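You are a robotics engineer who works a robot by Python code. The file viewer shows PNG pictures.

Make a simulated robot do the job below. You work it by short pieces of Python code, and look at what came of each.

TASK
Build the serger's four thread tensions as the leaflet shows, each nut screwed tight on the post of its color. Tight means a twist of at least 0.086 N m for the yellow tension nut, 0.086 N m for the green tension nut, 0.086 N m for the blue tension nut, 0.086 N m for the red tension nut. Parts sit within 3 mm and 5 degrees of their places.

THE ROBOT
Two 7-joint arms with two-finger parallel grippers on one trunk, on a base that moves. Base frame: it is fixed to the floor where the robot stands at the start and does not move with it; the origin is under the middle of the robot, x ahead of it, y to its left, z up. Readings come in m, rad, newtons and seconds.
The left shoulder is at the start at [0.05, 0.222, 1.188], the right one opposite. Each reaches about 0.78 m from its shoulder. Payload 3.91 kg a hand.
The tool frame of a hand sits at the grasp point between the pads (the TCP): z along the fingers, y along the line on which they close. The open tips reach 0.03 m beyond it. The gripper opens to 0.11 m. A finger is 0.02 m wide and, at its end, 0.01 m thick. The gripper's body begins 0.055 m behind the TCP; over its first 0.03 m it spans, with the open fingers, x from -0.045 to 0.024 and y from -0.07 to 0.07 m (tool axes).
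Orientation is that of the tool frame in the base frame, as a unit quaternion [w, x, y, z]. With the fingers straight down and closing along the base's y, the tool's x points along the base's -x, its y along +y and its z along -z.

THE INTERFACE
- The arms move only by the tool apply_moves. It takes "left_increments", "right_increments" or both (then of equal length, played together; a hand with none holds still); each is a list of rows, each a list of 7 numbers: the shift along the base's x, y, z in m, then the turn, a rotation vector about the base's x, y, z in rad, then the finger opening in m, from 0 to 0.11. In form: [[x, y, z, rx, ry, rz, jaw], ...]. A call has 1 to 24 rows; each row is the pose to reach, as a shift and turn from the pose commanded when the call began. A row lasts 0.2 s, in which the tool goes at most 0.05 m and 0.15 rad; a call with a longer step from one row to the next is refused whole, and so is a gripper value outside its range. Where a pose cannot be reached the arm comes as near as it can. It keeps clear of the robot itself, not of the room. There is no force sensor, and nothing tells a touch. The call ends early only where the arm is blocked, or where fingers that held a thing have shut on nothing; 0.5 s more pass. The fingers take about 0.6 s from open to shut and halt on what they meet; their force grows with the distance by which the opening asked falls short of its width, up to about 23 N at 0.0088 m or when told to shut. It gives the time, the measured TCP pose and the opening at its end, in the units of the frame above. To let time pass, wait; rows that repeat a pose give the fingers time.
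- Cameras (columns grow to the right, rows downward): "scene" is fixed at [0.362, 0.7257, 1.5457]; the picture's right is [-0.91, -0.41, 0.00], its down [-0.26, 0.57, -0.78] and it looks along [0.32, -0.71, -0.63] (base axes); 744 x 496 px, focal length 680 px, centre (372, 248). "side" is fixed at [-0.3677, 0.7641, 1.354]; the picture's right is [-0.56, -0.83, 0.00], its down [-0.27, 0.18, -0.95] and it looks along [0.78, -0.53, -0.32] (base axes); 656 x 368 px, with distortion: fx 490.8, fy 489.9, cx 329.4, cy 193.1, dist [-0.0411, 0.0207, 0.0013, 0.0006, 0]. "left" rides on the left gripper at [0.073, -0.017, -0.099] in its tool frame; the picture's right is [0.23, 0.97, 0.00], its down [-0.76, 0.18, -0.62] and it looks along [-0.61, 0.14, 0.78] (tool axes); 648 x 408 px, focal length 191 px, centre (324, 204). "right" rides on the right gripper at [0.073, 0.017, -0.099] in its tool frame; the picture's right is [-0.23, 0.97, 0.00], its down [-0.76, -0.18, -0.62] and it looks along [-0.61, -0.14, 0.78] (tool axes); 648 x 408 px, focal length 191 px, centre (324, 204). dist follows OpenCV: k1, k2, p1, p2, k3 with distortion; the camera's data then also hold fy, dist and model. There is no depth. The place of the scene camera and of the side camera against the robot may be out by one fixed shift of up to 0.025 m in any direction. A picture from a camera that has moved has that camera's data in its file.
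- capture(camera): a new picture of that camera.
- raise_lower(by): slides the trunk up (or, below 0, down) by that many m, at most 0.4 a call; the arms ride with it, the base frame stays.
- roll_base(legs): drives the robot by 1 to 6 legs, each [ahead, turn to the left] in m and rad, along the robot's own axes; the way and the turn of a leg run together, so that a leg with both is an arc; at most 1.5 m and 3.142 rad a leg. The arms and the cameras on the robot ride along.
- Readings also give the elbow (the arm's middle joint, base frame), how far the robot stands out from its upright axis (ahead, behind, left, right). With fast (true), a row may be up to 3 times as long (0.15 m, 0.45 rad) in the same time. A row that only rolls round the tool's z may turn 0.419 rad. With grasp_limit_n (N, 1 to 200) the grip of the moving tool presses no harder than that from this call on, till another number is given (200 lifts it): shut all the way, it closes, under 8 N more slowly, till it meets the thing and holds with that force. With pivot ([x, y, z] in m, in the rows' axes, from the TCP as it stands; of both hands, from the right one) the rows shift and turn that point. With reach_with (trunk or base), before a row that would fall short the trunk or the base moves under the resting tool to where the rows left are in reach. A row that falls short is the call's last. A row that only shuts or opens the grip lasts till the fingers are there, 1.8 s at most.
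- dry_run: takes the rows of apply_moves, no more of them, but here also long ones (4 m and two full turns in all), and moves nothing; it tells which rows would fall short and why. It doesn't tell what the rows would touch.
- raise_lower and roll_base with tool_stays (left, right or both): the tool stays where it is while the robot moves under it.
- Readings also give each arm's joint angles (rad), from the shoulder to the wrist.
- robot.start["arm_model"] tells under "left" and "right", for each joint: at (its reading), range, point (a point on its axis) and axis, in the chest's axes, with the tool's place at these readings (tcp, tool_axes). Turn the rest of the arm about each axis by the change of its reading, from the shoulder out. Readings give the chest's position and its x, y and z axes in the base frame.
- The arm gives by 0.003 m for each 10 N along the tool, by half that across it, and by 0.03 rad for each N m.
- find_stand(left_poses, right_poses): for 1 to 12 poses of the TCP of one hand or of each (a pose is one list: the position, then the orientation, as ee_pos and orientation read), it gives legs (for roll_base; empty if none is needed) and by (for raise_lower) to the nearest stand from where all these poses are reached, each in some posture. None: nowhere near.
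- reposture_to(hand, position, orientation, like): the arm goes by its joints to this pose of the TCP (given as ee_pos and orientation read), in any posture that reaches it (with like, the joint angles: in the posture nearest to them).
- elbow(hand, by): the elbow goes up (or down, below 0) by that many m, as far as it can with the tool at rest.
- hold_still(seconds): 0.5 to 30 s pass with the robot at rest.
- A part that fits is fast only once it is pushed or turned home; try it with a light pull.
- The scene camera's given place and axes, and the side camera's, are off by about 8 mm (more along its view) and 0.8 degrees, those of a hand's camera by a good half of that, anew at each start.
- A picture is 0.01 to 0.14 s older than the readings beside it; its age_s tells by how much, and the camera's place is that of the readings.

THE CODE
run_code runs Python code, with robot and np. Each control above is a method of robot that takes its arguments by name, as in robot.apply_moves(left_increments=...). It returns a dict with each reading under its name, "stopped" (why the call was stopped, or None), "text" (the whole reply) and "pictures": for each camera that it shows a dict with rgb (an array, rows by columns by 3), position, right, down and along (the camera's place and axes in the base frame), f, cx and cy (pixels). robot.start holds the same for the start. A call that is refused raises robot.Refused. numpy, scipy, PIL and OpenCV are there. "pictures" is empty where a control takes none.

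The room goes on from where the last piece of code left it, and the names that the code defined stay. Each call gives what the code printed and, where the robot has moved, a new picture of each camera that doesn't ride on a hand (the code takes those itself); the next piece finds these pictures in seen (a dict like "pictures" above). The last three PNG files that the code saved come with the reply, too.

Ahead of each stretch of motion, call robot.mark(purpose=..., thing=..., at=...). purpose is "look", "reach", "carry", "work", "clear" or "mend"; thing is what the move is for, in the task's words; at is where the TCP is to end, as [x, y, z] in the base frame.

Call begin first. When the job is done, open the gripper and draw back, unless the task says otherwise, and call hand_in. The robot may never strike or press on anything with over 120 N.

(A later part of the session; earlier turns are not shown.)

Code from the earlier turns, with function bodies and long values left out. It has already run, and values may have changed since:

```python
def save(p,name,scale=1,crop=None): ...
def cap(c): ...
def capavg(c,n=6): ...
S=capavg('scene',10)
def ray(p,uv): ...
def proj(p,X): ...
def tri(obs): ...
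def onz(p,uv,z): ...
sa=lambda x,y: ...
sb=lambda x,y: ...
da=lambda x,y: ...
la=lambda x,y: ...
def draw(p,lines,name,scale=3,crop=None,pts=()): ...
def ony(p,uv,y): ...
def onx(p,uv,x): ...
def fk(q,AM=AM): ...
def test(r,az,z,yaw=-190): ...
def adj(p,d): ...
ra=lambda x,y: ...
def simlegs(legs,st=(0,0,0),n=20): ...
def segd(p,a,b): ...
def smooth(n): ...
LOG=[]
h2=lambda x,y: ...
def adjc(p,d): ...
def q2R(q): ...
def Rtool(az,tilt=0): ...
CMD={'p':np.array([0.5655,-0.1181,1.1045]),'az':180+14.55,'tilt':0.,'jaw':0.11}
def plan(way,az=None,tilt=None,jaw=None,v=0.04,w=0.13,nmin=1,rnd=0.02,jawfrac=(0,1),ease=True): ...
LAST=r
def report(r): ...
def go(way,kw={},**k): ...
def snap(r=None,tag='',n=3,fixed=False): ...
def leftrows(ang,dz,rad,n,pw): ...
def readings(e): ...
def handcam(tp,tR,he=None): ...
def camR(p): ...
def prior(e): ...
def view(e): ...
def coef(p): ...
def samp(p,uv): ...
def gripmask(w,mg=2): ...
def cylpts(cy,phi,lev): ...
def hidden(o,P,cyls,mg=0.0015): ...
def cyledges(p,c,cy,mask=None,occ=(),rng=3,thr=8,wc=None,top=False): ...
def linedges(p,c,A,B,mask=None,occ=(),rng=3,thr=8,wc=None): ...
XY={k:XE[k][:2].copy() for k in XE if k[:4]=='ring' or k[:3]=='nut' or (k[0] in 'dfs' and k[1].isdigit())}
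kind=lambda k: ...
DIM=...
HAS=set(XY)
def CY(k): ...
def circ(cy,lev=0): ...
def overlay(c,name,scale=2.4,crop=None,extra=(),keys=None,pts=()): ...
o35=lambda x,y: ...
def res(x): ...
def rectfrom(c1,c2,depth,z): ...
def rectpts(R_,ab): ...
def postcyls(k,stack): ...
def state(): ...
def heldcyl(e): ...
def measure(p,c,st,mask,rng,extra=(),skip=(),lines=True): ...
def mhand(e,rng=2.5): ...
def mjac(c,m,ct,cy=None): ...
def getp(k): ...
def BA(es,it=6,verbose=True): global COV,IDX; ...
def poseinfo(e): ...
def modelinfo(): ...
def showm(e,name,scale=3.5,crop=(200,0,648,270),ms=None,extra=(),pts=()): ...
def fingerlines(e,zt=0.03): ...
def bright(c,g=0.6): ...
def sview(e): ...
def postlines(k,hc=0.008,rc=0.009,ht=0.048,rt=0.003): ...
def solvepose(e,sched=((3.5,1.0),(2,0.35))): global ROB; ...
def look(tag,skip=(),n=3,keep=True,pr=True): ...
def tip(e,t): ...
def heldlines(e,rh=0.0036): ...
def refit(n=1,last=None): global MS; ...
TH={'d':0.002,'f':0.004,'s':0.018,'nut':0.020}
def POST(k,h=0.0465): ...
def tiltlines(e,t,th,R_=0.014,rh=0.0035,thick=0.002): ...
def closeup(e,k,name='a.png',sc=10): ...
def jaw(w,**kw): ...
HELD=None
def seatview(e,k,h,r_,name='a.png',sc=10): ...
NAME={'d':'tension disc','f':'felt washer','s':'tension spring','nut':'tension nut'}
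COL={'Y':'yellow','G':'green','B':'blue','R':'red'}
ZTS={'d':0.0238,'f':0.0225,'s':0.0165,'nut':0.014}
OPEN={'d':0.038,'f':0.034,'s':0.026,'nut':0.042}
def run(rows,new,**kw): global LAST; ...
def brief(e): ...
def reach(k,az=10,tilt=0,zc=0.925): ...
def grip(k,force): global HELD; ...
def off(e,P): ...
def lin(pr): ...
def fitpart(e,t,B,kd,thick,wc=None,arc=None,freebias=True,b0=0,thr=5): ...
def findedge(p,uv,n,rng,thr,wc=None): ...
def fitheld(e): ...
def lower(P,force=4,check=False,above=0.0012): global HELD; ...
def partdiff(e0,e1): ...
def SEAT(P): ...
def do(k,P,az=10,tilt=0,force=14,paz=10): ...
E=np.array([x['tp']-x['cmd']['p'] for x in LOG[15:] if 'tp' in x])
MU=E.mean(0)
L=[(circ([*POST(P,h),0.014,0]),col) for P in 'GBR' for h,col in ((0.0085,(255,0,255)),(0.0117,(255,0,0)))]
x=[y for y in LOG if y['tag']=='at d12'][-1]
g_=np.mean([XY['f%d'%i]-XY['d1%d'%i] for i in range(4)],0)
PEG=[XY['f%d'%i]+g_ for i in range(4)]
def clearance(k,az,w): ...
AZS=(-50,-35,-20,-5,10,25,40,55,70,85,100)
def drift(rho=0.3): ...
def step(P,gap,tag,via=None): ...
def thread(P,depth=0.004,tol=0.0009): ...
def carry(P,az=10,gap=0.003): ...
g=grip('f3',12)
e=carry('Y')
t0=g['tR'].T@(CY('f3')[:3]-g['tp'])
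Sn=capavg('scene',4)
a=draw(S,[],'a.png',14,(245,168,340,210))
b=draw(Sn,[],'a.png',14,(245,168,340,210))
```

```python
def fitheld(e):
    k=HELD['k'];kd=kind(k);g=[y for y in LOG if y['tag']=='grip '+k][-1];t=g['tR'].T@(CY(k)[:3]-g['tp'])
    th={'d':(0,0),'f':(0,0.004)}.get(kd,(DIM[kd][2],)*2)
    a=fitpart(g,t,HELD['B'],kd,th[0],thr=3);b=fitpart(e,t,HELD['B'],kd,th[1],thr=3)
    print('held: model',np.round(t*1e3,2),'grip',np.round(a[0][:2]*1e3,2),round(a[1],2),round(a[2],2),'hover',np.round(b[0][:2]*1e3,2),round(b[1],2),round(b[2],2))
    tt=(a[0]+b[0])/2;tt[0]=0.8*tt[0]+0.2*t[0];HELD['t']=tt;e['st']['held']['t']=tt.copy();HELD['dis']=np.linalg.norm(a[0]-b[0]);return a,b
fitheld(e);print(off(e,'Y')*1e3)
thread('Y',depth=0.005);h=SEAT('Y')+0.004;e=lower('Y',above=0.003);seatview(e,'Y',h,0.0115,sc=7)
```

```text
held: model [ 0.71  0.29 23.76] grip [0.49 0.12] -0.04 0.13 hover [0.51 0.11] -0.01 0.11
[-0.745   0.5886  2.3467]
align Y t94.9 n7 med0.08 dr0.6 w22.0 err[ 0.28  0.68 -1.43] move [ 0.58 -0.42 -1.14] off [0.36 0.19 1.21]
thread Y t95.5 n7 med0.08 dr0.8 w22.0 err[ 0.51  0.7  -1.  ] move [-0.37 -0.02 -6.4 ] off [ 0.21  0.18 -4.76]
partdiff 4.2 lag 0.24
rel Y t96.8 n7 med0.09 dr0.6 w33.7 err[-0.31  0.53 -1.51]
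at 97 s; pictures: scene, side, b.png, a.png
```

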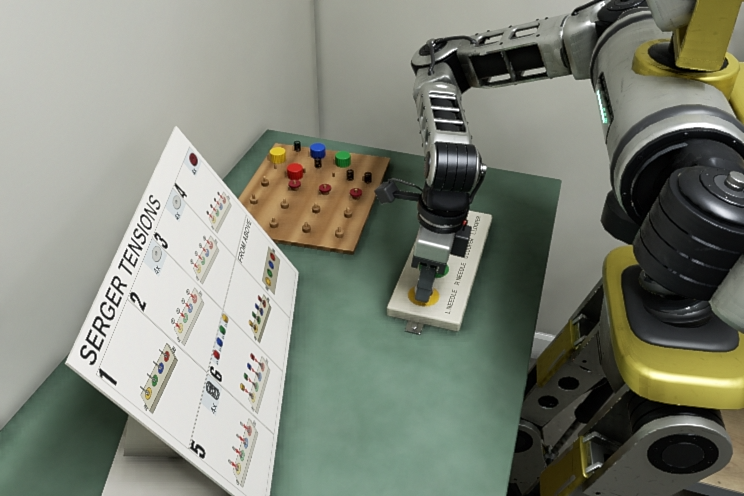

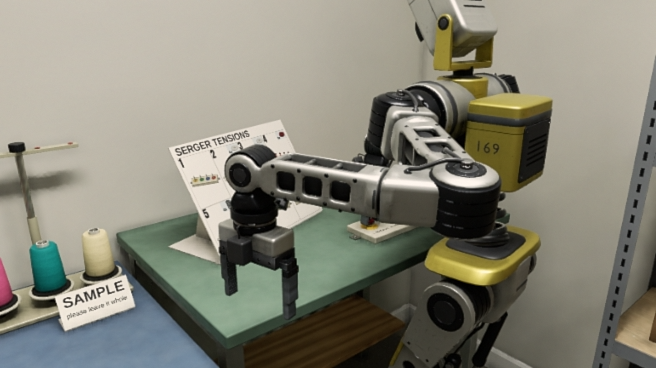

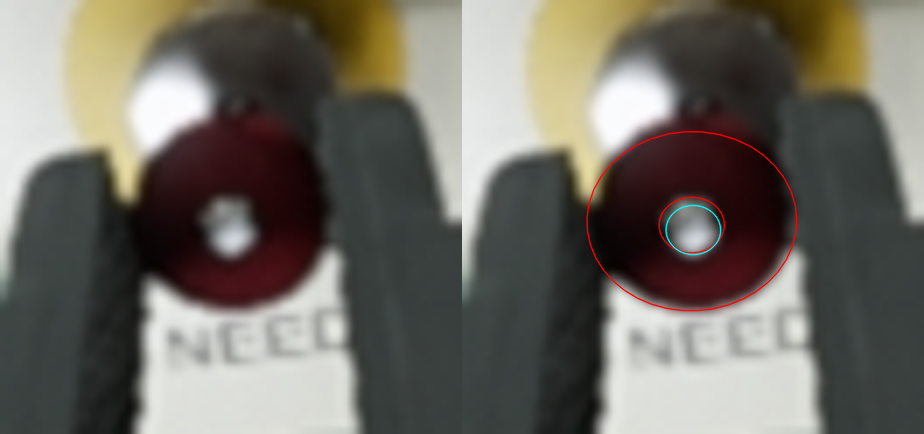

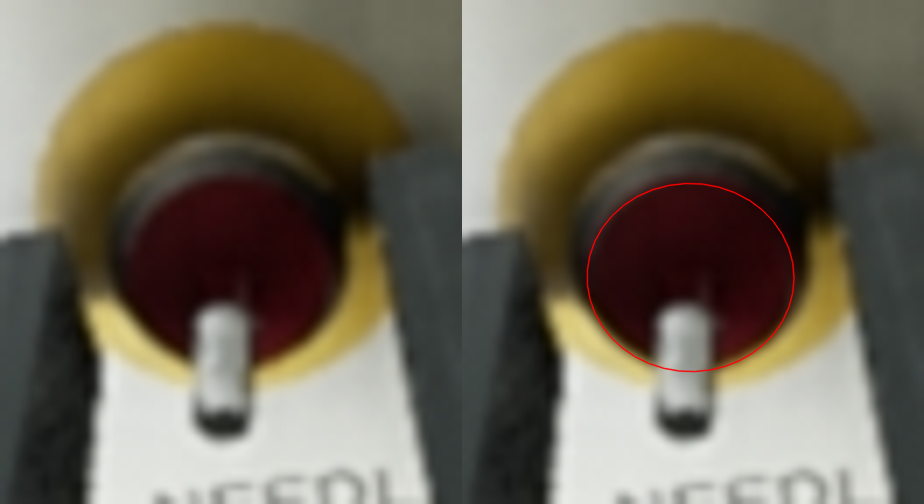

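```python
def dof(k,P,az=10,tilt=0):
    reach(k,az,tilt);grip(k,12);carry(P);assert HELD['dis']<0.001
    thread(P,depth=0.005,tol=0.001);h=SEAT(P)+0.004;e=lower(P,above=0.003);seatview(e,P,h,0.0115,name=P+'.png',sc=6)
dof('f2','G',az=-28);dof('f1','B');dof('f0','R')
e=LOG[-1]
L=[(circ([*POST(P,h),r_,0]),col) for P in 'YGB' for h,r_,col in ((0.0117,0.014,(255,0,255)),(0.0165,0.0115,(0,255,255)))]
draw(view(e),L,'a.png',5.5,(80,145,370,265));
```

```text
at f2 t100.3 n12 med0.18 dr0.5 w33.7 err[ 1.24 -0.03  0.11] part in tool [-1.08  0.53 25.42]
grip f2 t101.2 n12 med0.20 dr0.6 w22.2 err[ 1.12  0.41 -0.86] part in tool [ 0.26  0.33 23.32]
held: model [ 0.26  0.33 23.32] grip [-0.48  0.12] -0.05 0.11 hover [-0.36  0.2 ] 0.09 0.11
hover G t104.0 n7 med0.11 dr0.6 w22.2 err[ 0.23 -0.98 -1.58] off [-0.71 -1.19  2.21]
align G t104.6 n7 med0.10 dr0.5 w22.2 err[ 0.62 -0.31 -1.95] move [ 0.68  0.87 -1.05] off [0.35 0.35 0.79]
thread G t105.2 n7 med0.10 dr0.6 w22.2 err[-0.3  -0.17 -1.88] move [-0.25 -0.47 -6.14] off [-0.8   0.   -5.28]
partdiff 2.1 lag -0.28
rel G t106.4 n7 med0.10 dr0.5 w34.2 err[ 0.39  0.19 -1.42]
at f1 t109.5 n9 med0.18 dr0.6 w34.2 err[ 1.81  0.92 -0.19] part in tool [-2.02  0.58 25.1 ]
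grip f1 t110.3 n9 med0.21 dr0.3 w22.3 err[ 1.05  0.75 -0.62] part in tool [ 0.76 -0.05 23.87]
held: model [ 0.76 -0.05 23.87] grip [0.56 0.24] -0.1 0.11 hover [0.62 0.2 ] 0.1 0.11
hover B t112.7 n7 med0.10 dr0.6 w22.2 err[ 1.26 -0.38 -0.82] off [ 0.8  -0.59  2.96]
thread B t113.5 n7 med0.10 dr0.8 w22.2 err[ 0.37 -0.26 -0.94] move [-0.51  0.45 -7.97] off [-0.62 -0.03 -5.13]
partdiff 1.7 lag -0.13
rel B t114.8 n7 med0.09 dr0.3 w33.8 err[ 0.68  0.35 -1.27]
at f0 t117.5 n7 med0.18 dr0.6 w33.8 err[ 0.34 -0.2  -0.24] part in tool [-0.33 -0.26 25.06]
grip f0 t118.8 n6 med0.17 dr0.6 w22.4 err[ 0.41 -0.62 -0.75] part in tool [ 0.   -0.41 23.79]
held: model [ 0.   -0.41 23.79] grip [-0.33 -0.07] 0.07 0.1 hover [-0.37  0.26] 0.08 0.08
hover R t120.9 n7 med0.11 dr0.8 w22.3 err[ 0.35  1.02 -0.18] off [-0.25  0.98  3.6 ]
align R t121.3 n7 med0.10 dr0.9 w22.3 err[ 1.73  0.83 -0.35] move [ 0.26 -0.71 -2.02] off [1.4  0.07 1.41]
align R t121.9 n7 med0.11 dr0.6 w22.3 err[ 1.2   0.29 -0.39] move [-0.98  0.14  0.12] off [-0.08 -0.31  1.49]
thread R t122.5 n7 med0.13 dr0.4 w22.3 err[ 1.06 -0.21 -1.69] move [ 0.35  0.36 -6.37] off [ 0.08 -0.45 -6.18]
partdiff 1.9 lag -1.18
rel R t123.8 n7 med0.12 dr0.5 w33.4 err[ 1.18  0.54 -1.89]
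at 124 s; pictures: scene, side, b.png, R.png, a.png
```

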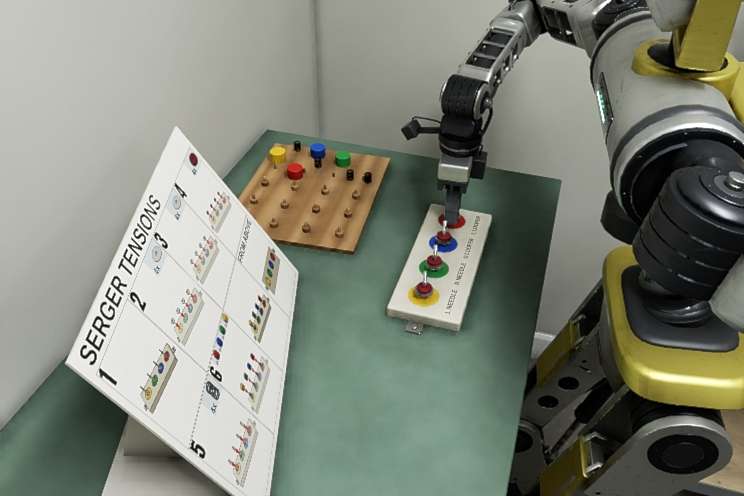

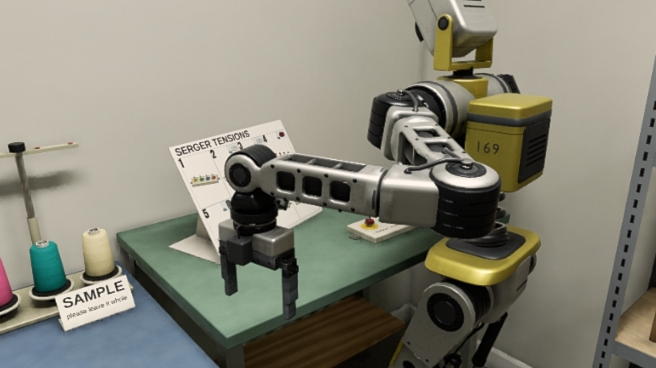

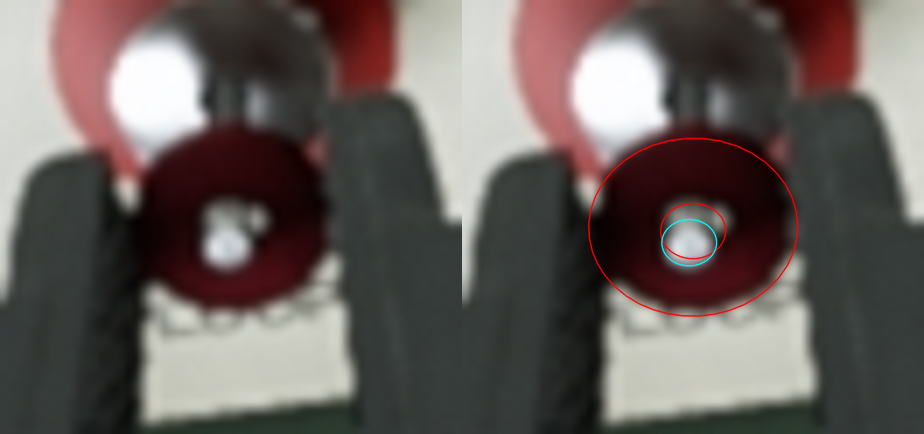

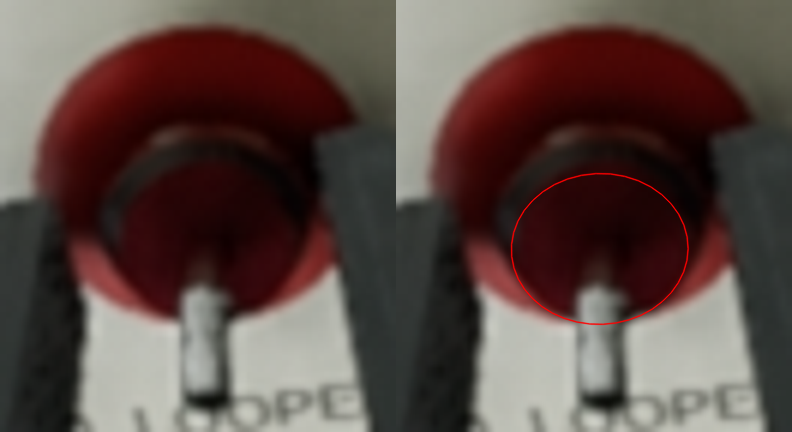

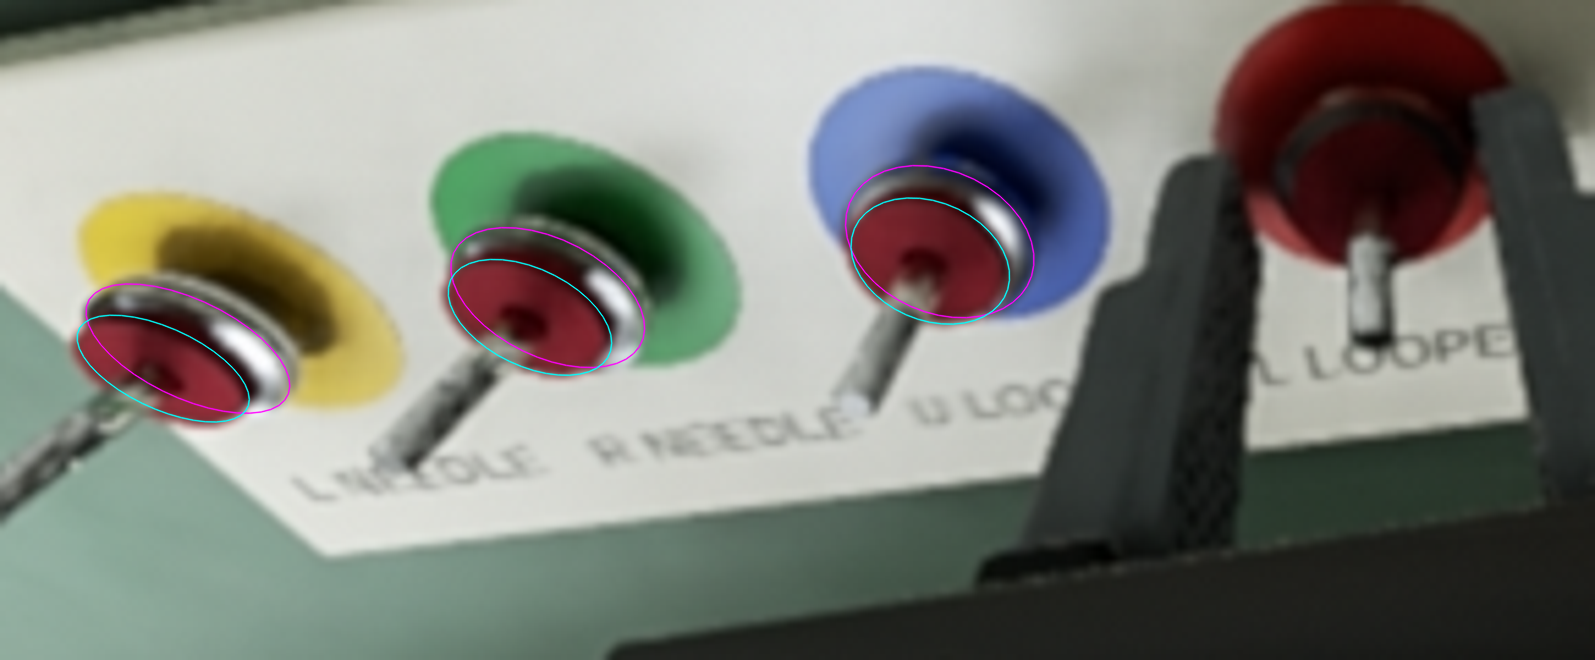

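```python
refit(1,16);print(DIM,{k:XY[k] for k in HAS if kind(k)!='ring'})
L=[(circ([*p,DIM['d'][0]-0.012+h,0.0025,0]),(255,255,0)) for p in PEG for h in (0,0.008)]
ims=[]
for tag in ('at f0','at f1'):
    x=[y for y in LOG if y['tag']==tag][-1];ims.append(overlay(bright(view(x),0.75),'a.png',4.5,(330,30,648,190),extra=L))
save(np.vstack(ims),'a.png')
```

```text
{'ring': array([0.8385, 0.0239, 0.    ]), 'd': array([0.8394, 0.014 , 0.0003]), 'f': array([ 0.8414,  0.0116, -0.0001]), 's': array([0.8459, 0.0069, 0.0171]), 'nut': array([0.8478, 0.0151, 0.0191])} {'nutG': array([ 0.8706, -0.295 ]), 's2': array([ 0.9098, -0.2652]), 's0': array([ 0.8003, -0.2576]), 'nutY': array([ 0.9922, -0.2548]), 'nutR': array([ 0.9333, -0.2172]), 'nutB': array([ 0.9288, -0.3017]), 's3': array([ 0.9758, -0.3032]), 's1': array([ 0.8344, -0.2517])}
at 124 s; pictures: a.png
```

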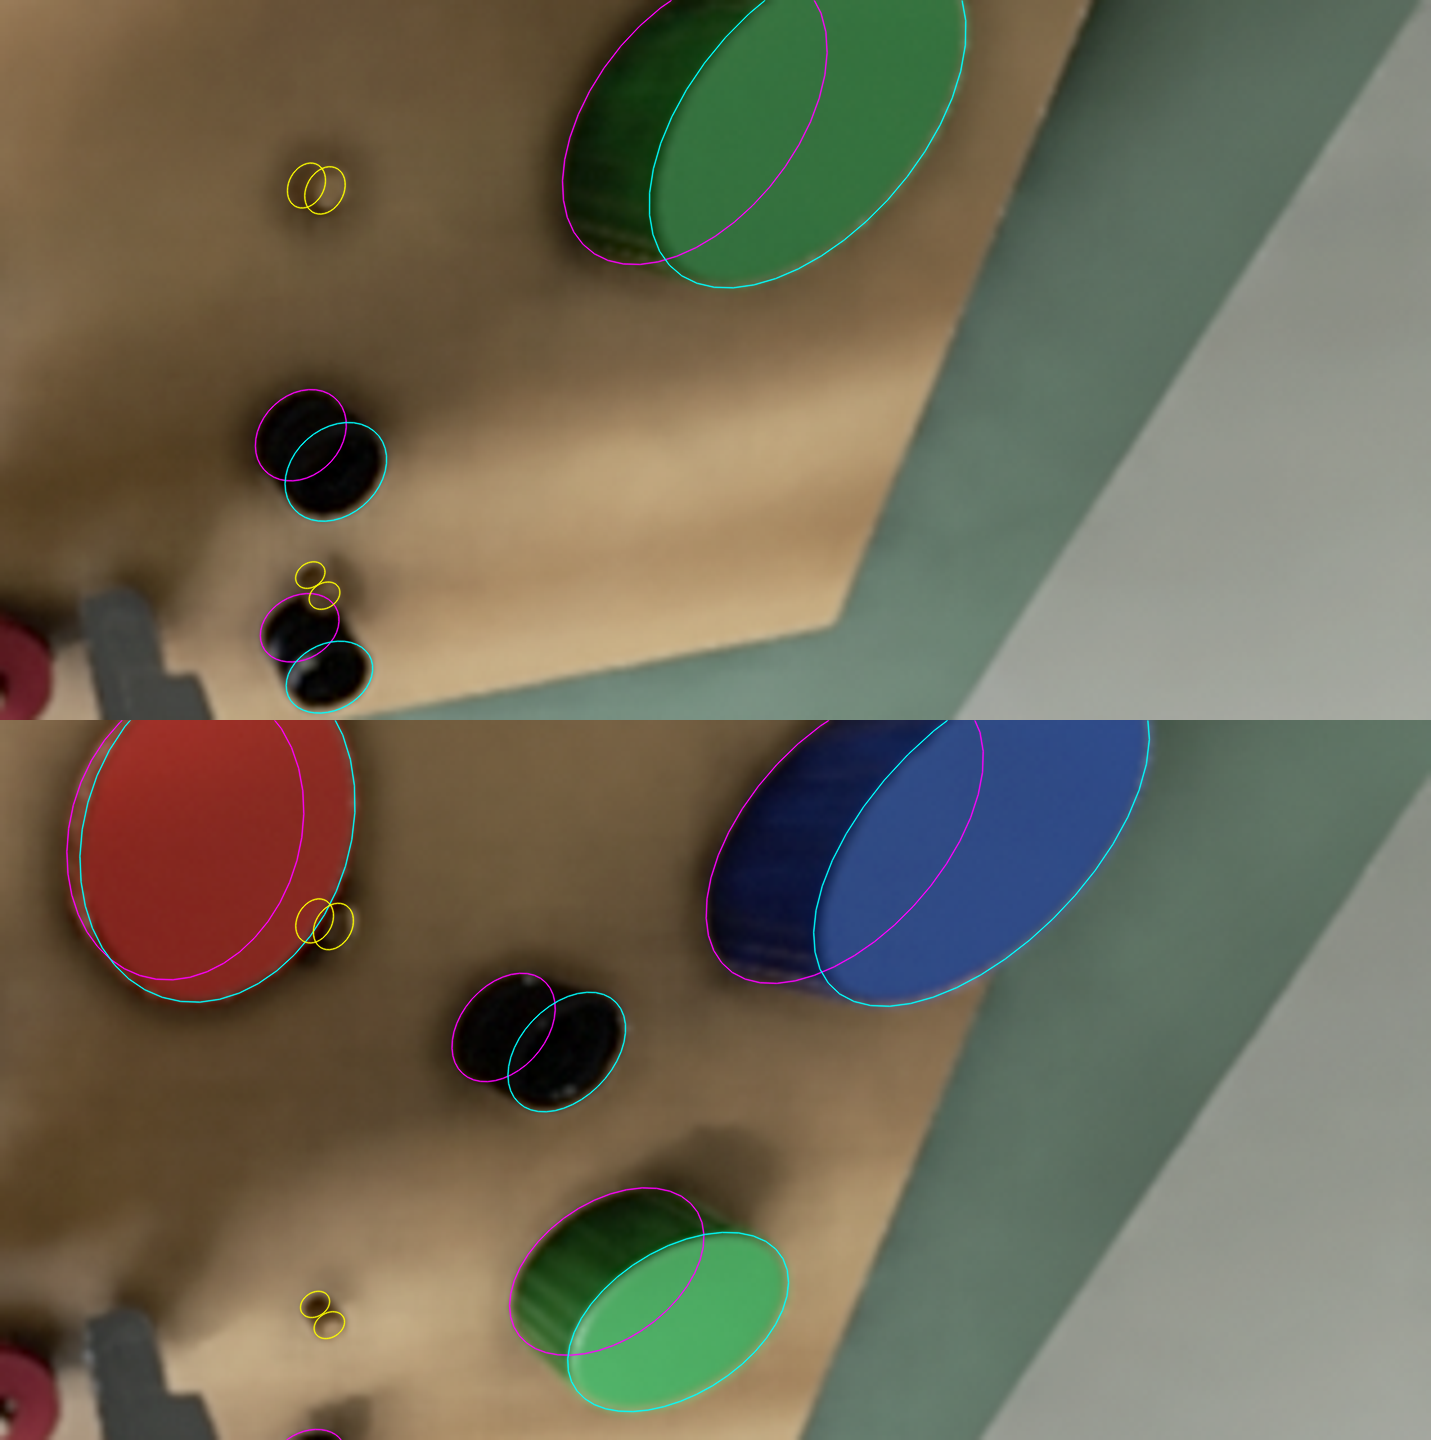

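```python
ZTS['s']=0.0185;OPEN['s']=0.025
reach('s0',-4);g=grip('s0',10);e=carry('R')
def heldlines(e):
    h=e['st']['held'];kd=kind(h['k']);R_=DIM[kd][1]
    return [(e['tp']+(h['t']+circ([0,0,z,R_,0])@h['B'].T)@e['tR'].T,col) for z,col in ((0,(255,0,0)),(-TH[kd],(255,0,255)))]
closeup(e,'R');closeup(g|{'st':e['st']},'R','b.png',7)
```

```text
at s0 t126.4 n6 med0.18 dr0.4 w24.9 err[ 0.7  -0.38 -0.64] part in tool [-0.68 -0.33 18.86]
grip s0 t127.5 n5 med0.17 dr0.6 w13.5 err[ 0.44  0.08 -0.44] part in tool [ 0.29  0.44 18.7 ]
held: model [ 0.29  0.44 18.7 ] grip [ 0.2  -0.11] -0.23 0.15 hover [0.28 0.1 ] -0.14 0.09
hover R t129.7 n7 med0.09 dr0.7 w13.5 err[-1.54 -0.17  0.  ] off [-1.97 -0.06  3.78]
at 130 s; pictures: scene, side, a.png, b.png
```

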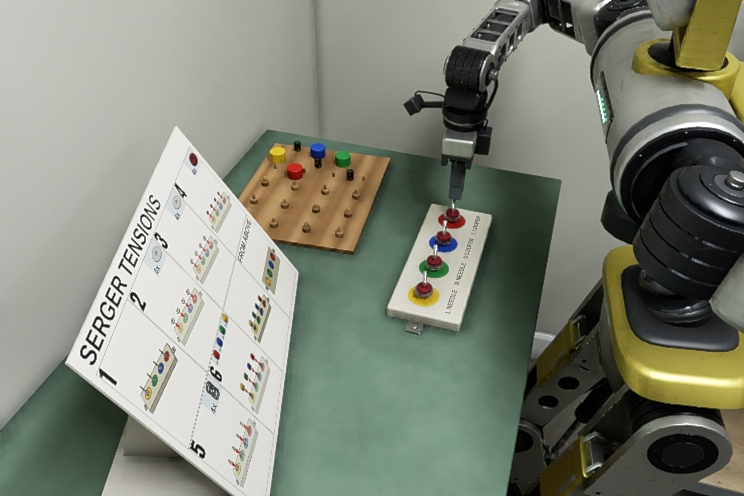

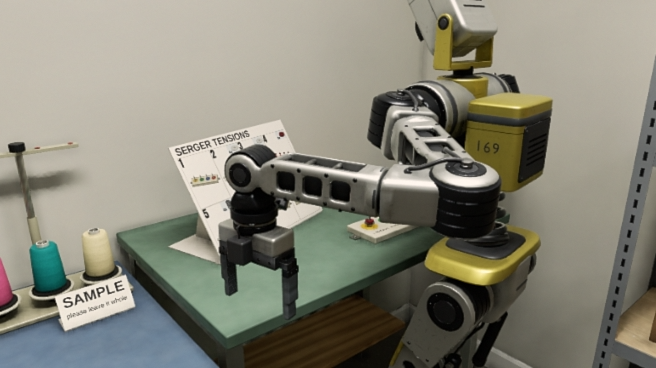

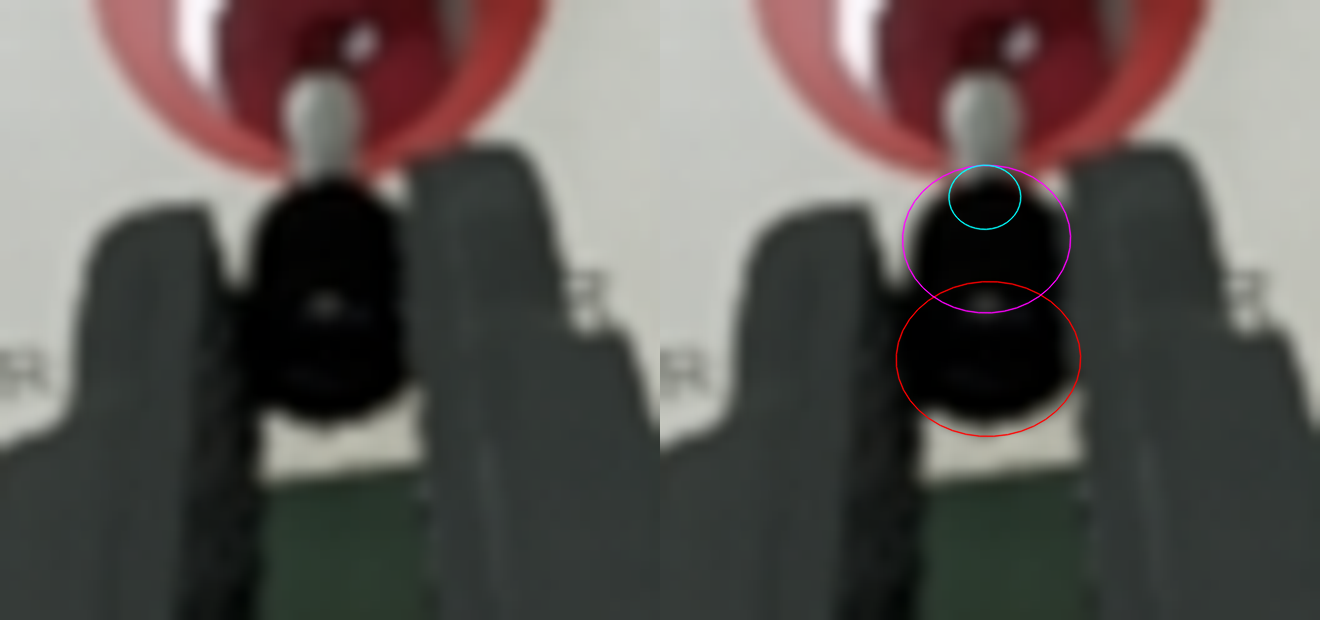

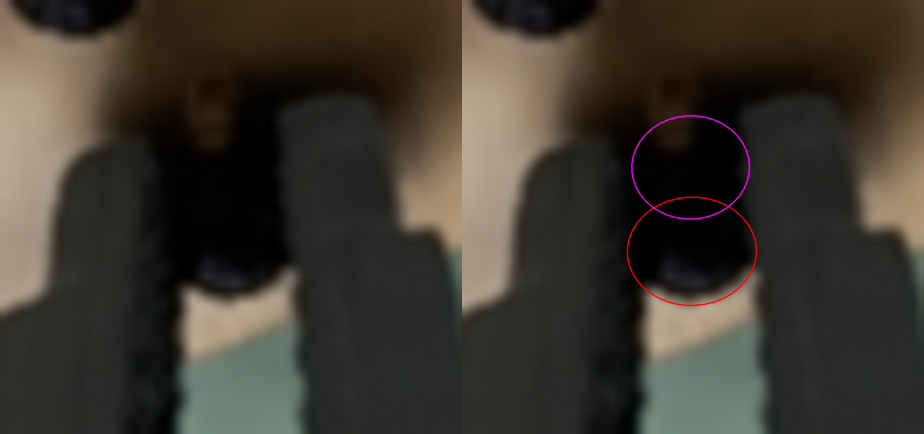

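```python
def checkheld():
    kd=kind(HELD['k']);b=fitpart(LOG[-1],HELD['t'],HELD['B'],kd,DIM[kd][2],thr=3);d=b[0]-HELD['t'];print('shift in fingers',np.round(d*1e3,2),round(b[1],2));return np.linalg.norm(d)
def springview(e,P,name):
    a=draw(bright(view(e),0.7),[],name,6,(295,135,361,205));b=draw(bright(view(e),0.7),[(circ([*POST(P,h),0.0069,0]),(0,255,255)) for h in (0.017,0.035)],name,6,(295,135,361,205));save(np.hstack([a,b]),name)
thread('R',depth=0.005,tol=0.001);assert checkheld()<0.0012
e=lower('R',above=0.0012);springview(e,'R','R.png')
```

```text
align R t130.2 n7 med0.10 dr0.9 w13.5 err[-0.61 -0.44 -0.37] move [ 1.42 -0.02 -2.15] off [ 0.34 -0.34  1.26]
thread R t130.9 n7 med0.10 dr0.7 w13.5 err[-0.07 -0.52 -0.53] move [-0.62  0.18 -6.14] off [ 0.29 -0.23 -5.04]
partdiff 3.9 lag -0.04
shift in fingers [-0.02  0.1   0.  ] -0.1
rel R t132.2 n7 med0.11 dr0.5 w24.4 err[ 0.15 -0.24 -0.65]
at 132 s; pictures: scene, side, b.png, R.png
```

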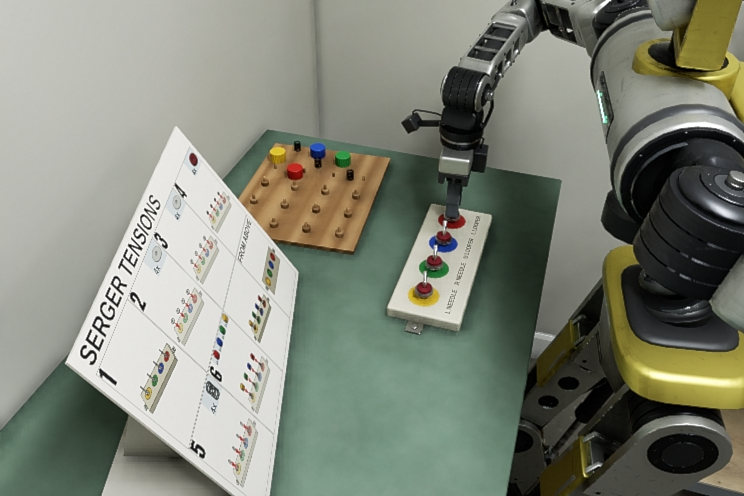

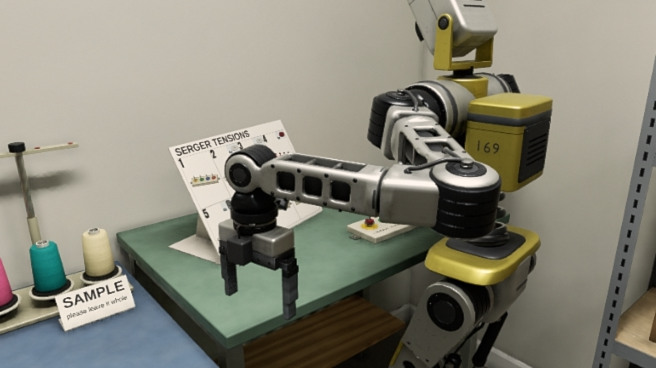

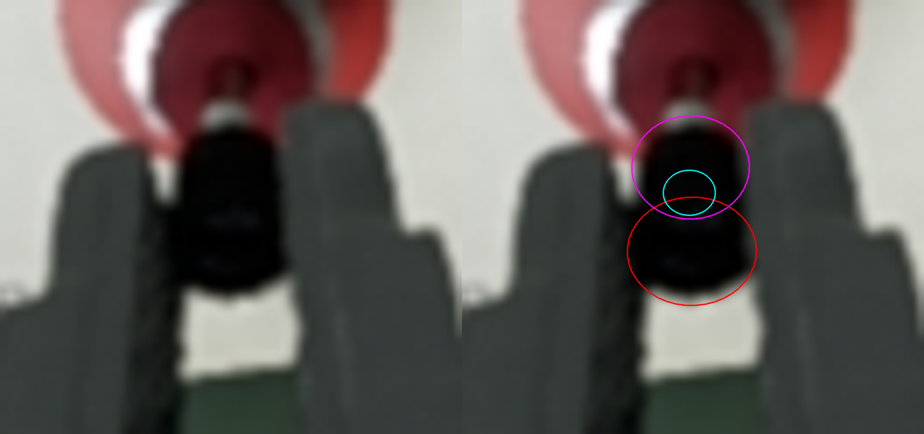

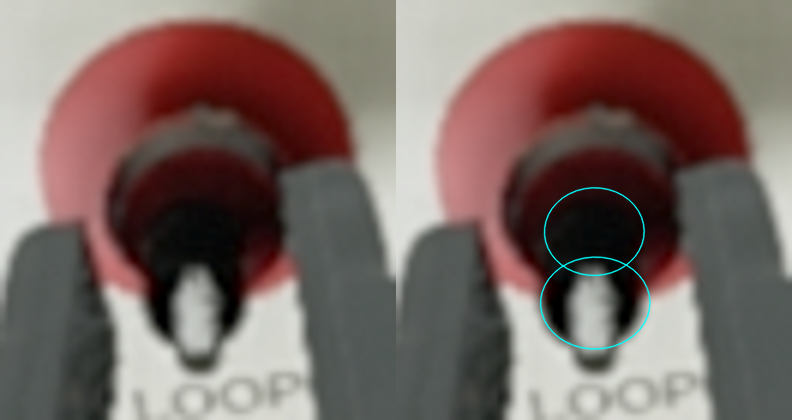

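```python
def reach(k,az=10,tilt=0,zc=0.94,hv=0.058):
    kd=kind(k);tgt=CY(k)[:3]-Rtool(az,tilt).apply([0,0,ZTS[kd]])+[0,0,0.0005]-MU
    robot.mark(purpose='reach',thing=(COL[k[3]]+' ' if kd=='nut' else '')+NAME[kd]+' on the board',at=[float(x) for x in tgt])
    rows,new=plan([np.r_[CMD['p'][:2],zc],tgt+[0,0,hv],tgt],az=az,tilt=tilt,jaw=OPEN[kd],v=0.046,jawfrac=(0.3,0.6))
    t=robot.dry_run(right_increments=rows)['text']
    if not t.startswith('every'): print(t);raise RuntimeError('reach')
    run(rows,new)
    e=look('at '+k,pr=False);print(brief(e),'part in tool',np.round(e['tR'].T@(CY(k)[:3]-e['tp'])*1e3,2));return e
def dos(k,P,az=10,tilt=0):
    reach(k,az,tilt);grip(k,10);e=carry(P)
    b=fitpart(e,HELD['t'],HELD['B'],'s',DIM['s'][2],thr=3);assert np.linalg.norm(b[0]-HELD['t'])<0.001 and abs(b[1])<0.6;HELD['t']=b[0]
    thread(P,depth=0.005,tol=0.0012);assert checkheld()<0.0012
    e=lower(P,above=0.0012);springview(e,P,P+'.png')
dos('s1','B');dos('s2','G',az=-30);dos('s3','Y',az=5,tilt=7)
e=LOG[-1]
L=[(circ([*POST(P,h),r_,0]),col) for P in 'GBR' for h,r_,col in ((0.017,0.0069,(255,0,255)),(0.035,0.0069,(0,255,255)),(0.0465,0.003,(255,255,0)))]
draw(bright(view(e),0.75),L,'a.png',5.5,(365,85,648,200));
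```

```text
at s1 t135.1 n8 med0.18 dr0.8 w24.4 err[ 0.01  0.   -0.24] part in tool [ 0.28 -0.06 19.55]
grip s1 t136.2 n7 med0.20 dr0.2 w13.4 err[ 0.45 -0.06 -0.12] part in tool [-0.43 -0.14 18.61]
held: model [-0.43 -0.14 18.61] grip [0.5  0.24] 0.11 0.11 hover [0.27 0.21] -0.01 0.14
hover B t138.8 n7 med0.10 dr0.7 w13.4 err[ 0.72 -0.22  0.36] off [ 1.09 -0.24  4.14]
thread B t139.5 n7 med0.10 dr0.9 w13.4 err[ 1.09 -0.04 -0.42] move [-1.01  0.12 -8.8 ] off [ 0.5   0.08 -5.44]
partdiff 6.1 lag -0.44
shift in fingers [-0.13 -0.09 -0.  ] -0.11
rel B t140.8 n7 med0.08 dr0.3 w25.6 err[ 0.57 -0.63 -0.56]
at s2 t144.1 n9 med0.27 dr1.3 w25.6 err[ 0.88 -1.77 -0.79] part in tool [-1.5  -1.43 18.98]
grip s2 t145.2 n8 med0.31 dr0.8 w13.5 err[ 1.84 -1.43 -0.79] part in tool [-0.58  0.85 18.51]
held: model [-0.58  0.85 18.51] grip [-0.39  0.27] 0.21 0.1 hover [-0.54  0.2 ] 0.08 0.06
hover G t148.5 n7 med0.11 dr0.6 w13.5 err[ 0.32 -0.16 -0.54] off [ 0.18 -0.32  3.24]
thread G t149.0 n7 med0.10 dr1.1 w13.5 err[ 0.49 -0.05 -0.95] move [-0.12  0.21 -8.17] off [ 0.17  0.03 -5.34]
partdiff 1.2 lag -0.34
shift in fingers [-0.08 -0.07 -0.  ] -0.02
rel G t150.3 n7 med0.11 dr0.2 w24.3 err[-0.17  0.12 -1.26]
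at s3 t154.4 n5 med0.27 dr0.3 w24.3 err[ 1.45 -0.65 -1.2 ] part in tool [-1.06 -0.83 18.45]
grip s3 t155.4 n3 med0.32 dr0.5 w13.7 err[ 1.13  0.11 -1.63] part in tool [ 0.29  0.78 18.11]
held: model [ 0.29  0.78 18.11] grip [0.52 0.26] 0.18 0.09 hover [0.37 0.2 ] -0.12 0.16
hover Y t159.2 n7 med0.10 dr0.7 w13.7 err[ 0.01  0.72 -1.85] off [-0.21  0.63  1.92]
thread Y t159.9 n7 med0.09 dr0.5 w13.7 err[ 0.58 -0.23 -1.42] move [ 0.16 -0.4  -7.24] off [ 0.48 -0.76 -4.89]
partdiff 27.7 lag 0.11
Traceback (most recent call last):
  File "code54", line 15, in <module>
    dos('s1','B');dos('s2','G',az=-30);dos('s3','Y',az=5,tilt=7)
                                       ~~~^^^^^^^^^^^^^^^^^^^^^^
  File "code54", line 13, in dos
    thread(P,depth=0.005,tol=0.0012);assert checkheld()<0.0012
    ~~~~~~^^^^^^^^^^^^^^^^^^^^^^^^^^
  File "code47", line 30, in thread
    if pd>14 or lag>0.0016: raise RuntimeError('check')
                            ^^^^^^^^^^^^^^^^^^^^^^^^^^^
RuntimeError: check
at 160 s; pictures: scene, side, B.png, G.png, b.png
```

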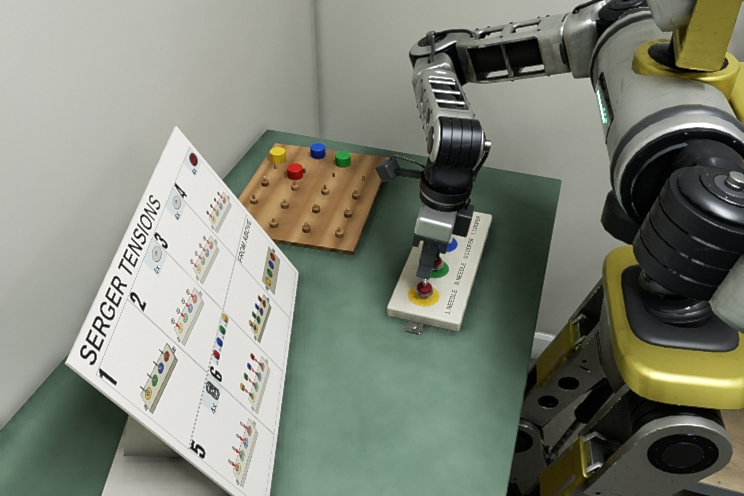

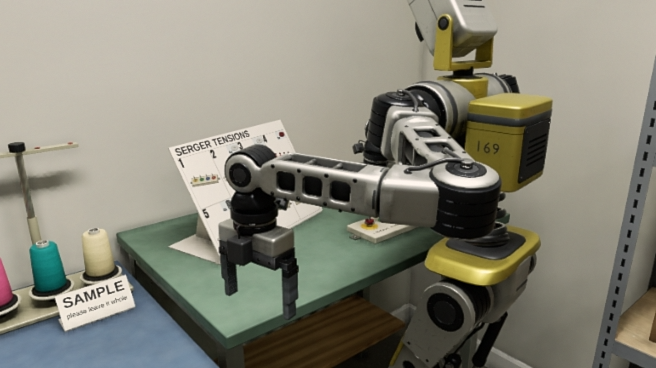

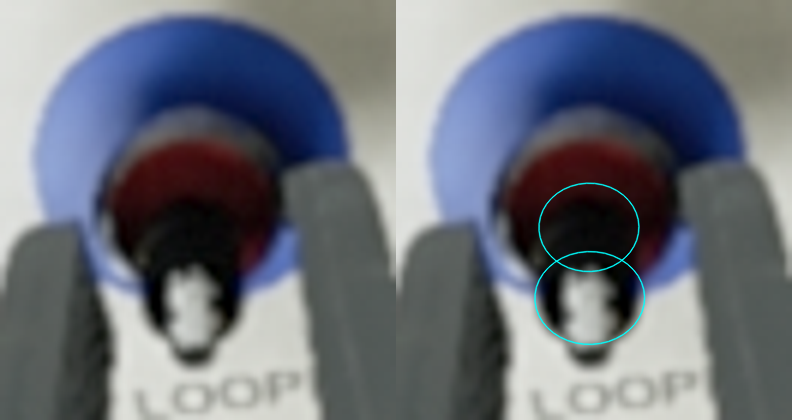

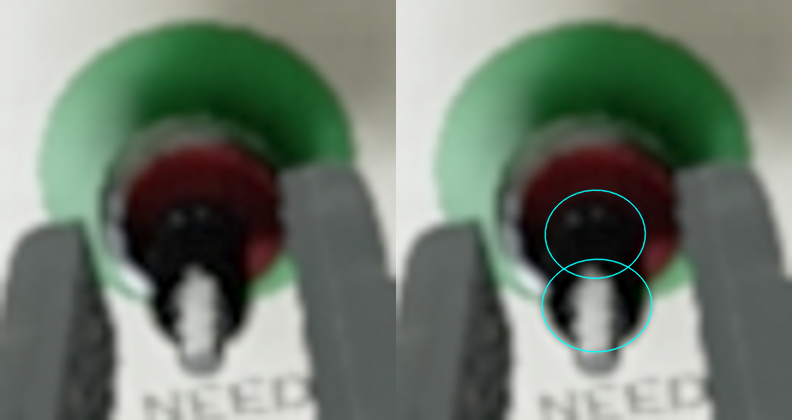

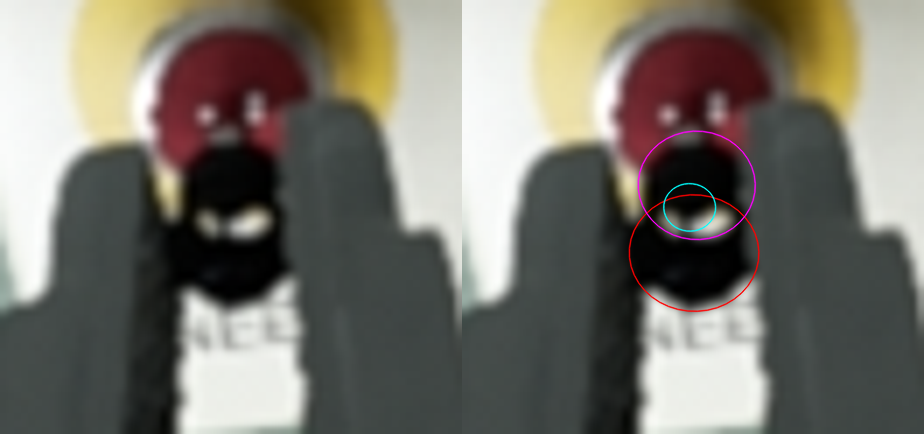

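```python
assert checkheld()<0.0008
e=lower('Y',above=0.0012);springview(e,'Y','Y.png')
L=[(circ([*POST(P,h),r_,0]),col) for P in 'GBR' for h,r_,col in ((0.017,0.0069,(255,0,255)),(0.035,0.0069,(0,255,255)),(0.0465,0.003,(255,255,0)))]
a=draw(bright(view(e),0.75),[],'a.png',5.5,(365,85,648,200));b=draw(bright(view(e),0.75),L,'a.png',5.5,(365,85,648,200));save(np.vstack([a,b]),'a.png')
refit(1,16)
for k in sorted(HAS):
    if kind(k)!='ring':print(k,XY[k],[clearance(k,az,OPEN[kind(k)]).item() for az in AZS])
print(LAST['text'])
```

```text
shift in fingers [-0.36 -0.36 -0.04] -0.14
rel Y t161.2 n7 med0.08 dr0.5 w24.6 err[-0.33  0.06 -1.88]
nutB [ 0.9288 -0.3015] [18.0, 25.9, 29.8, 30.3, 30.6, 24.4, 16.6, 11.1, 10.1, 11.5, 9.9]
nutG [ 0.8705 -0.2949] [18.0, 17.9, 12.3, 12.8, 13.1, 11.8, 16.3, 11.1, 10.1, 11.5, 9.9]
nutR [ 0.9333 -0.2171] [-2.5, -2.5, -2.5, -2.5, -0.6, 3.2, 2.4, 3.2, 10.4, 9.5, 4.7]
nutY [ 0.9921 -0.2547] [17.3, 13.0, 7.5, 0.5, -2.5, -2.5, -2.4, 4.9, 11.1, 15.6, 20.1]
clock: 161.2
left_ee_pos: [0.2516, 0.4897, 0.9703]
left_orientation: [-0.002, 0.829, -0.56, 0.0]
left_width: 0.1102
left_joint angles: [1.74, 2.534, -1.7, 2.197, -1.702, 1.621, -1.775]
left_elbow: [0.0222, 0.3104, 1.1455]
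right_ee_pos: [0.5884, 0.0021, 0.8905]
right_orientation: [-0.006, 0.994, 0.086, 0.06]
right_width: 0.0246
right_joint angles: [1.145, 0.394, -1.599, 2.169, -2.121, 1.663, 1.838]
right_elbow: [0.6751, -0.2695, 1.0719]
right joints allow a turn about the tool's z of: [1.396, -5.061]
trunk travel left (down, up): [-0.43, 0.052]
robot x, y, heading: [0.3005, -0.0377, 0.25]
stands out: [0.376, 0.293, 0.568, 0.372]
chest position: [0.299, -0.0377, 1.1878]
chest axes: [[0.968, 0.251, 0.0], [-0.251, 0.968, 0.0], [0.0, 0.0, 1.0]]
at 161 s; pictures: scene, side, Y.png, a.png
```

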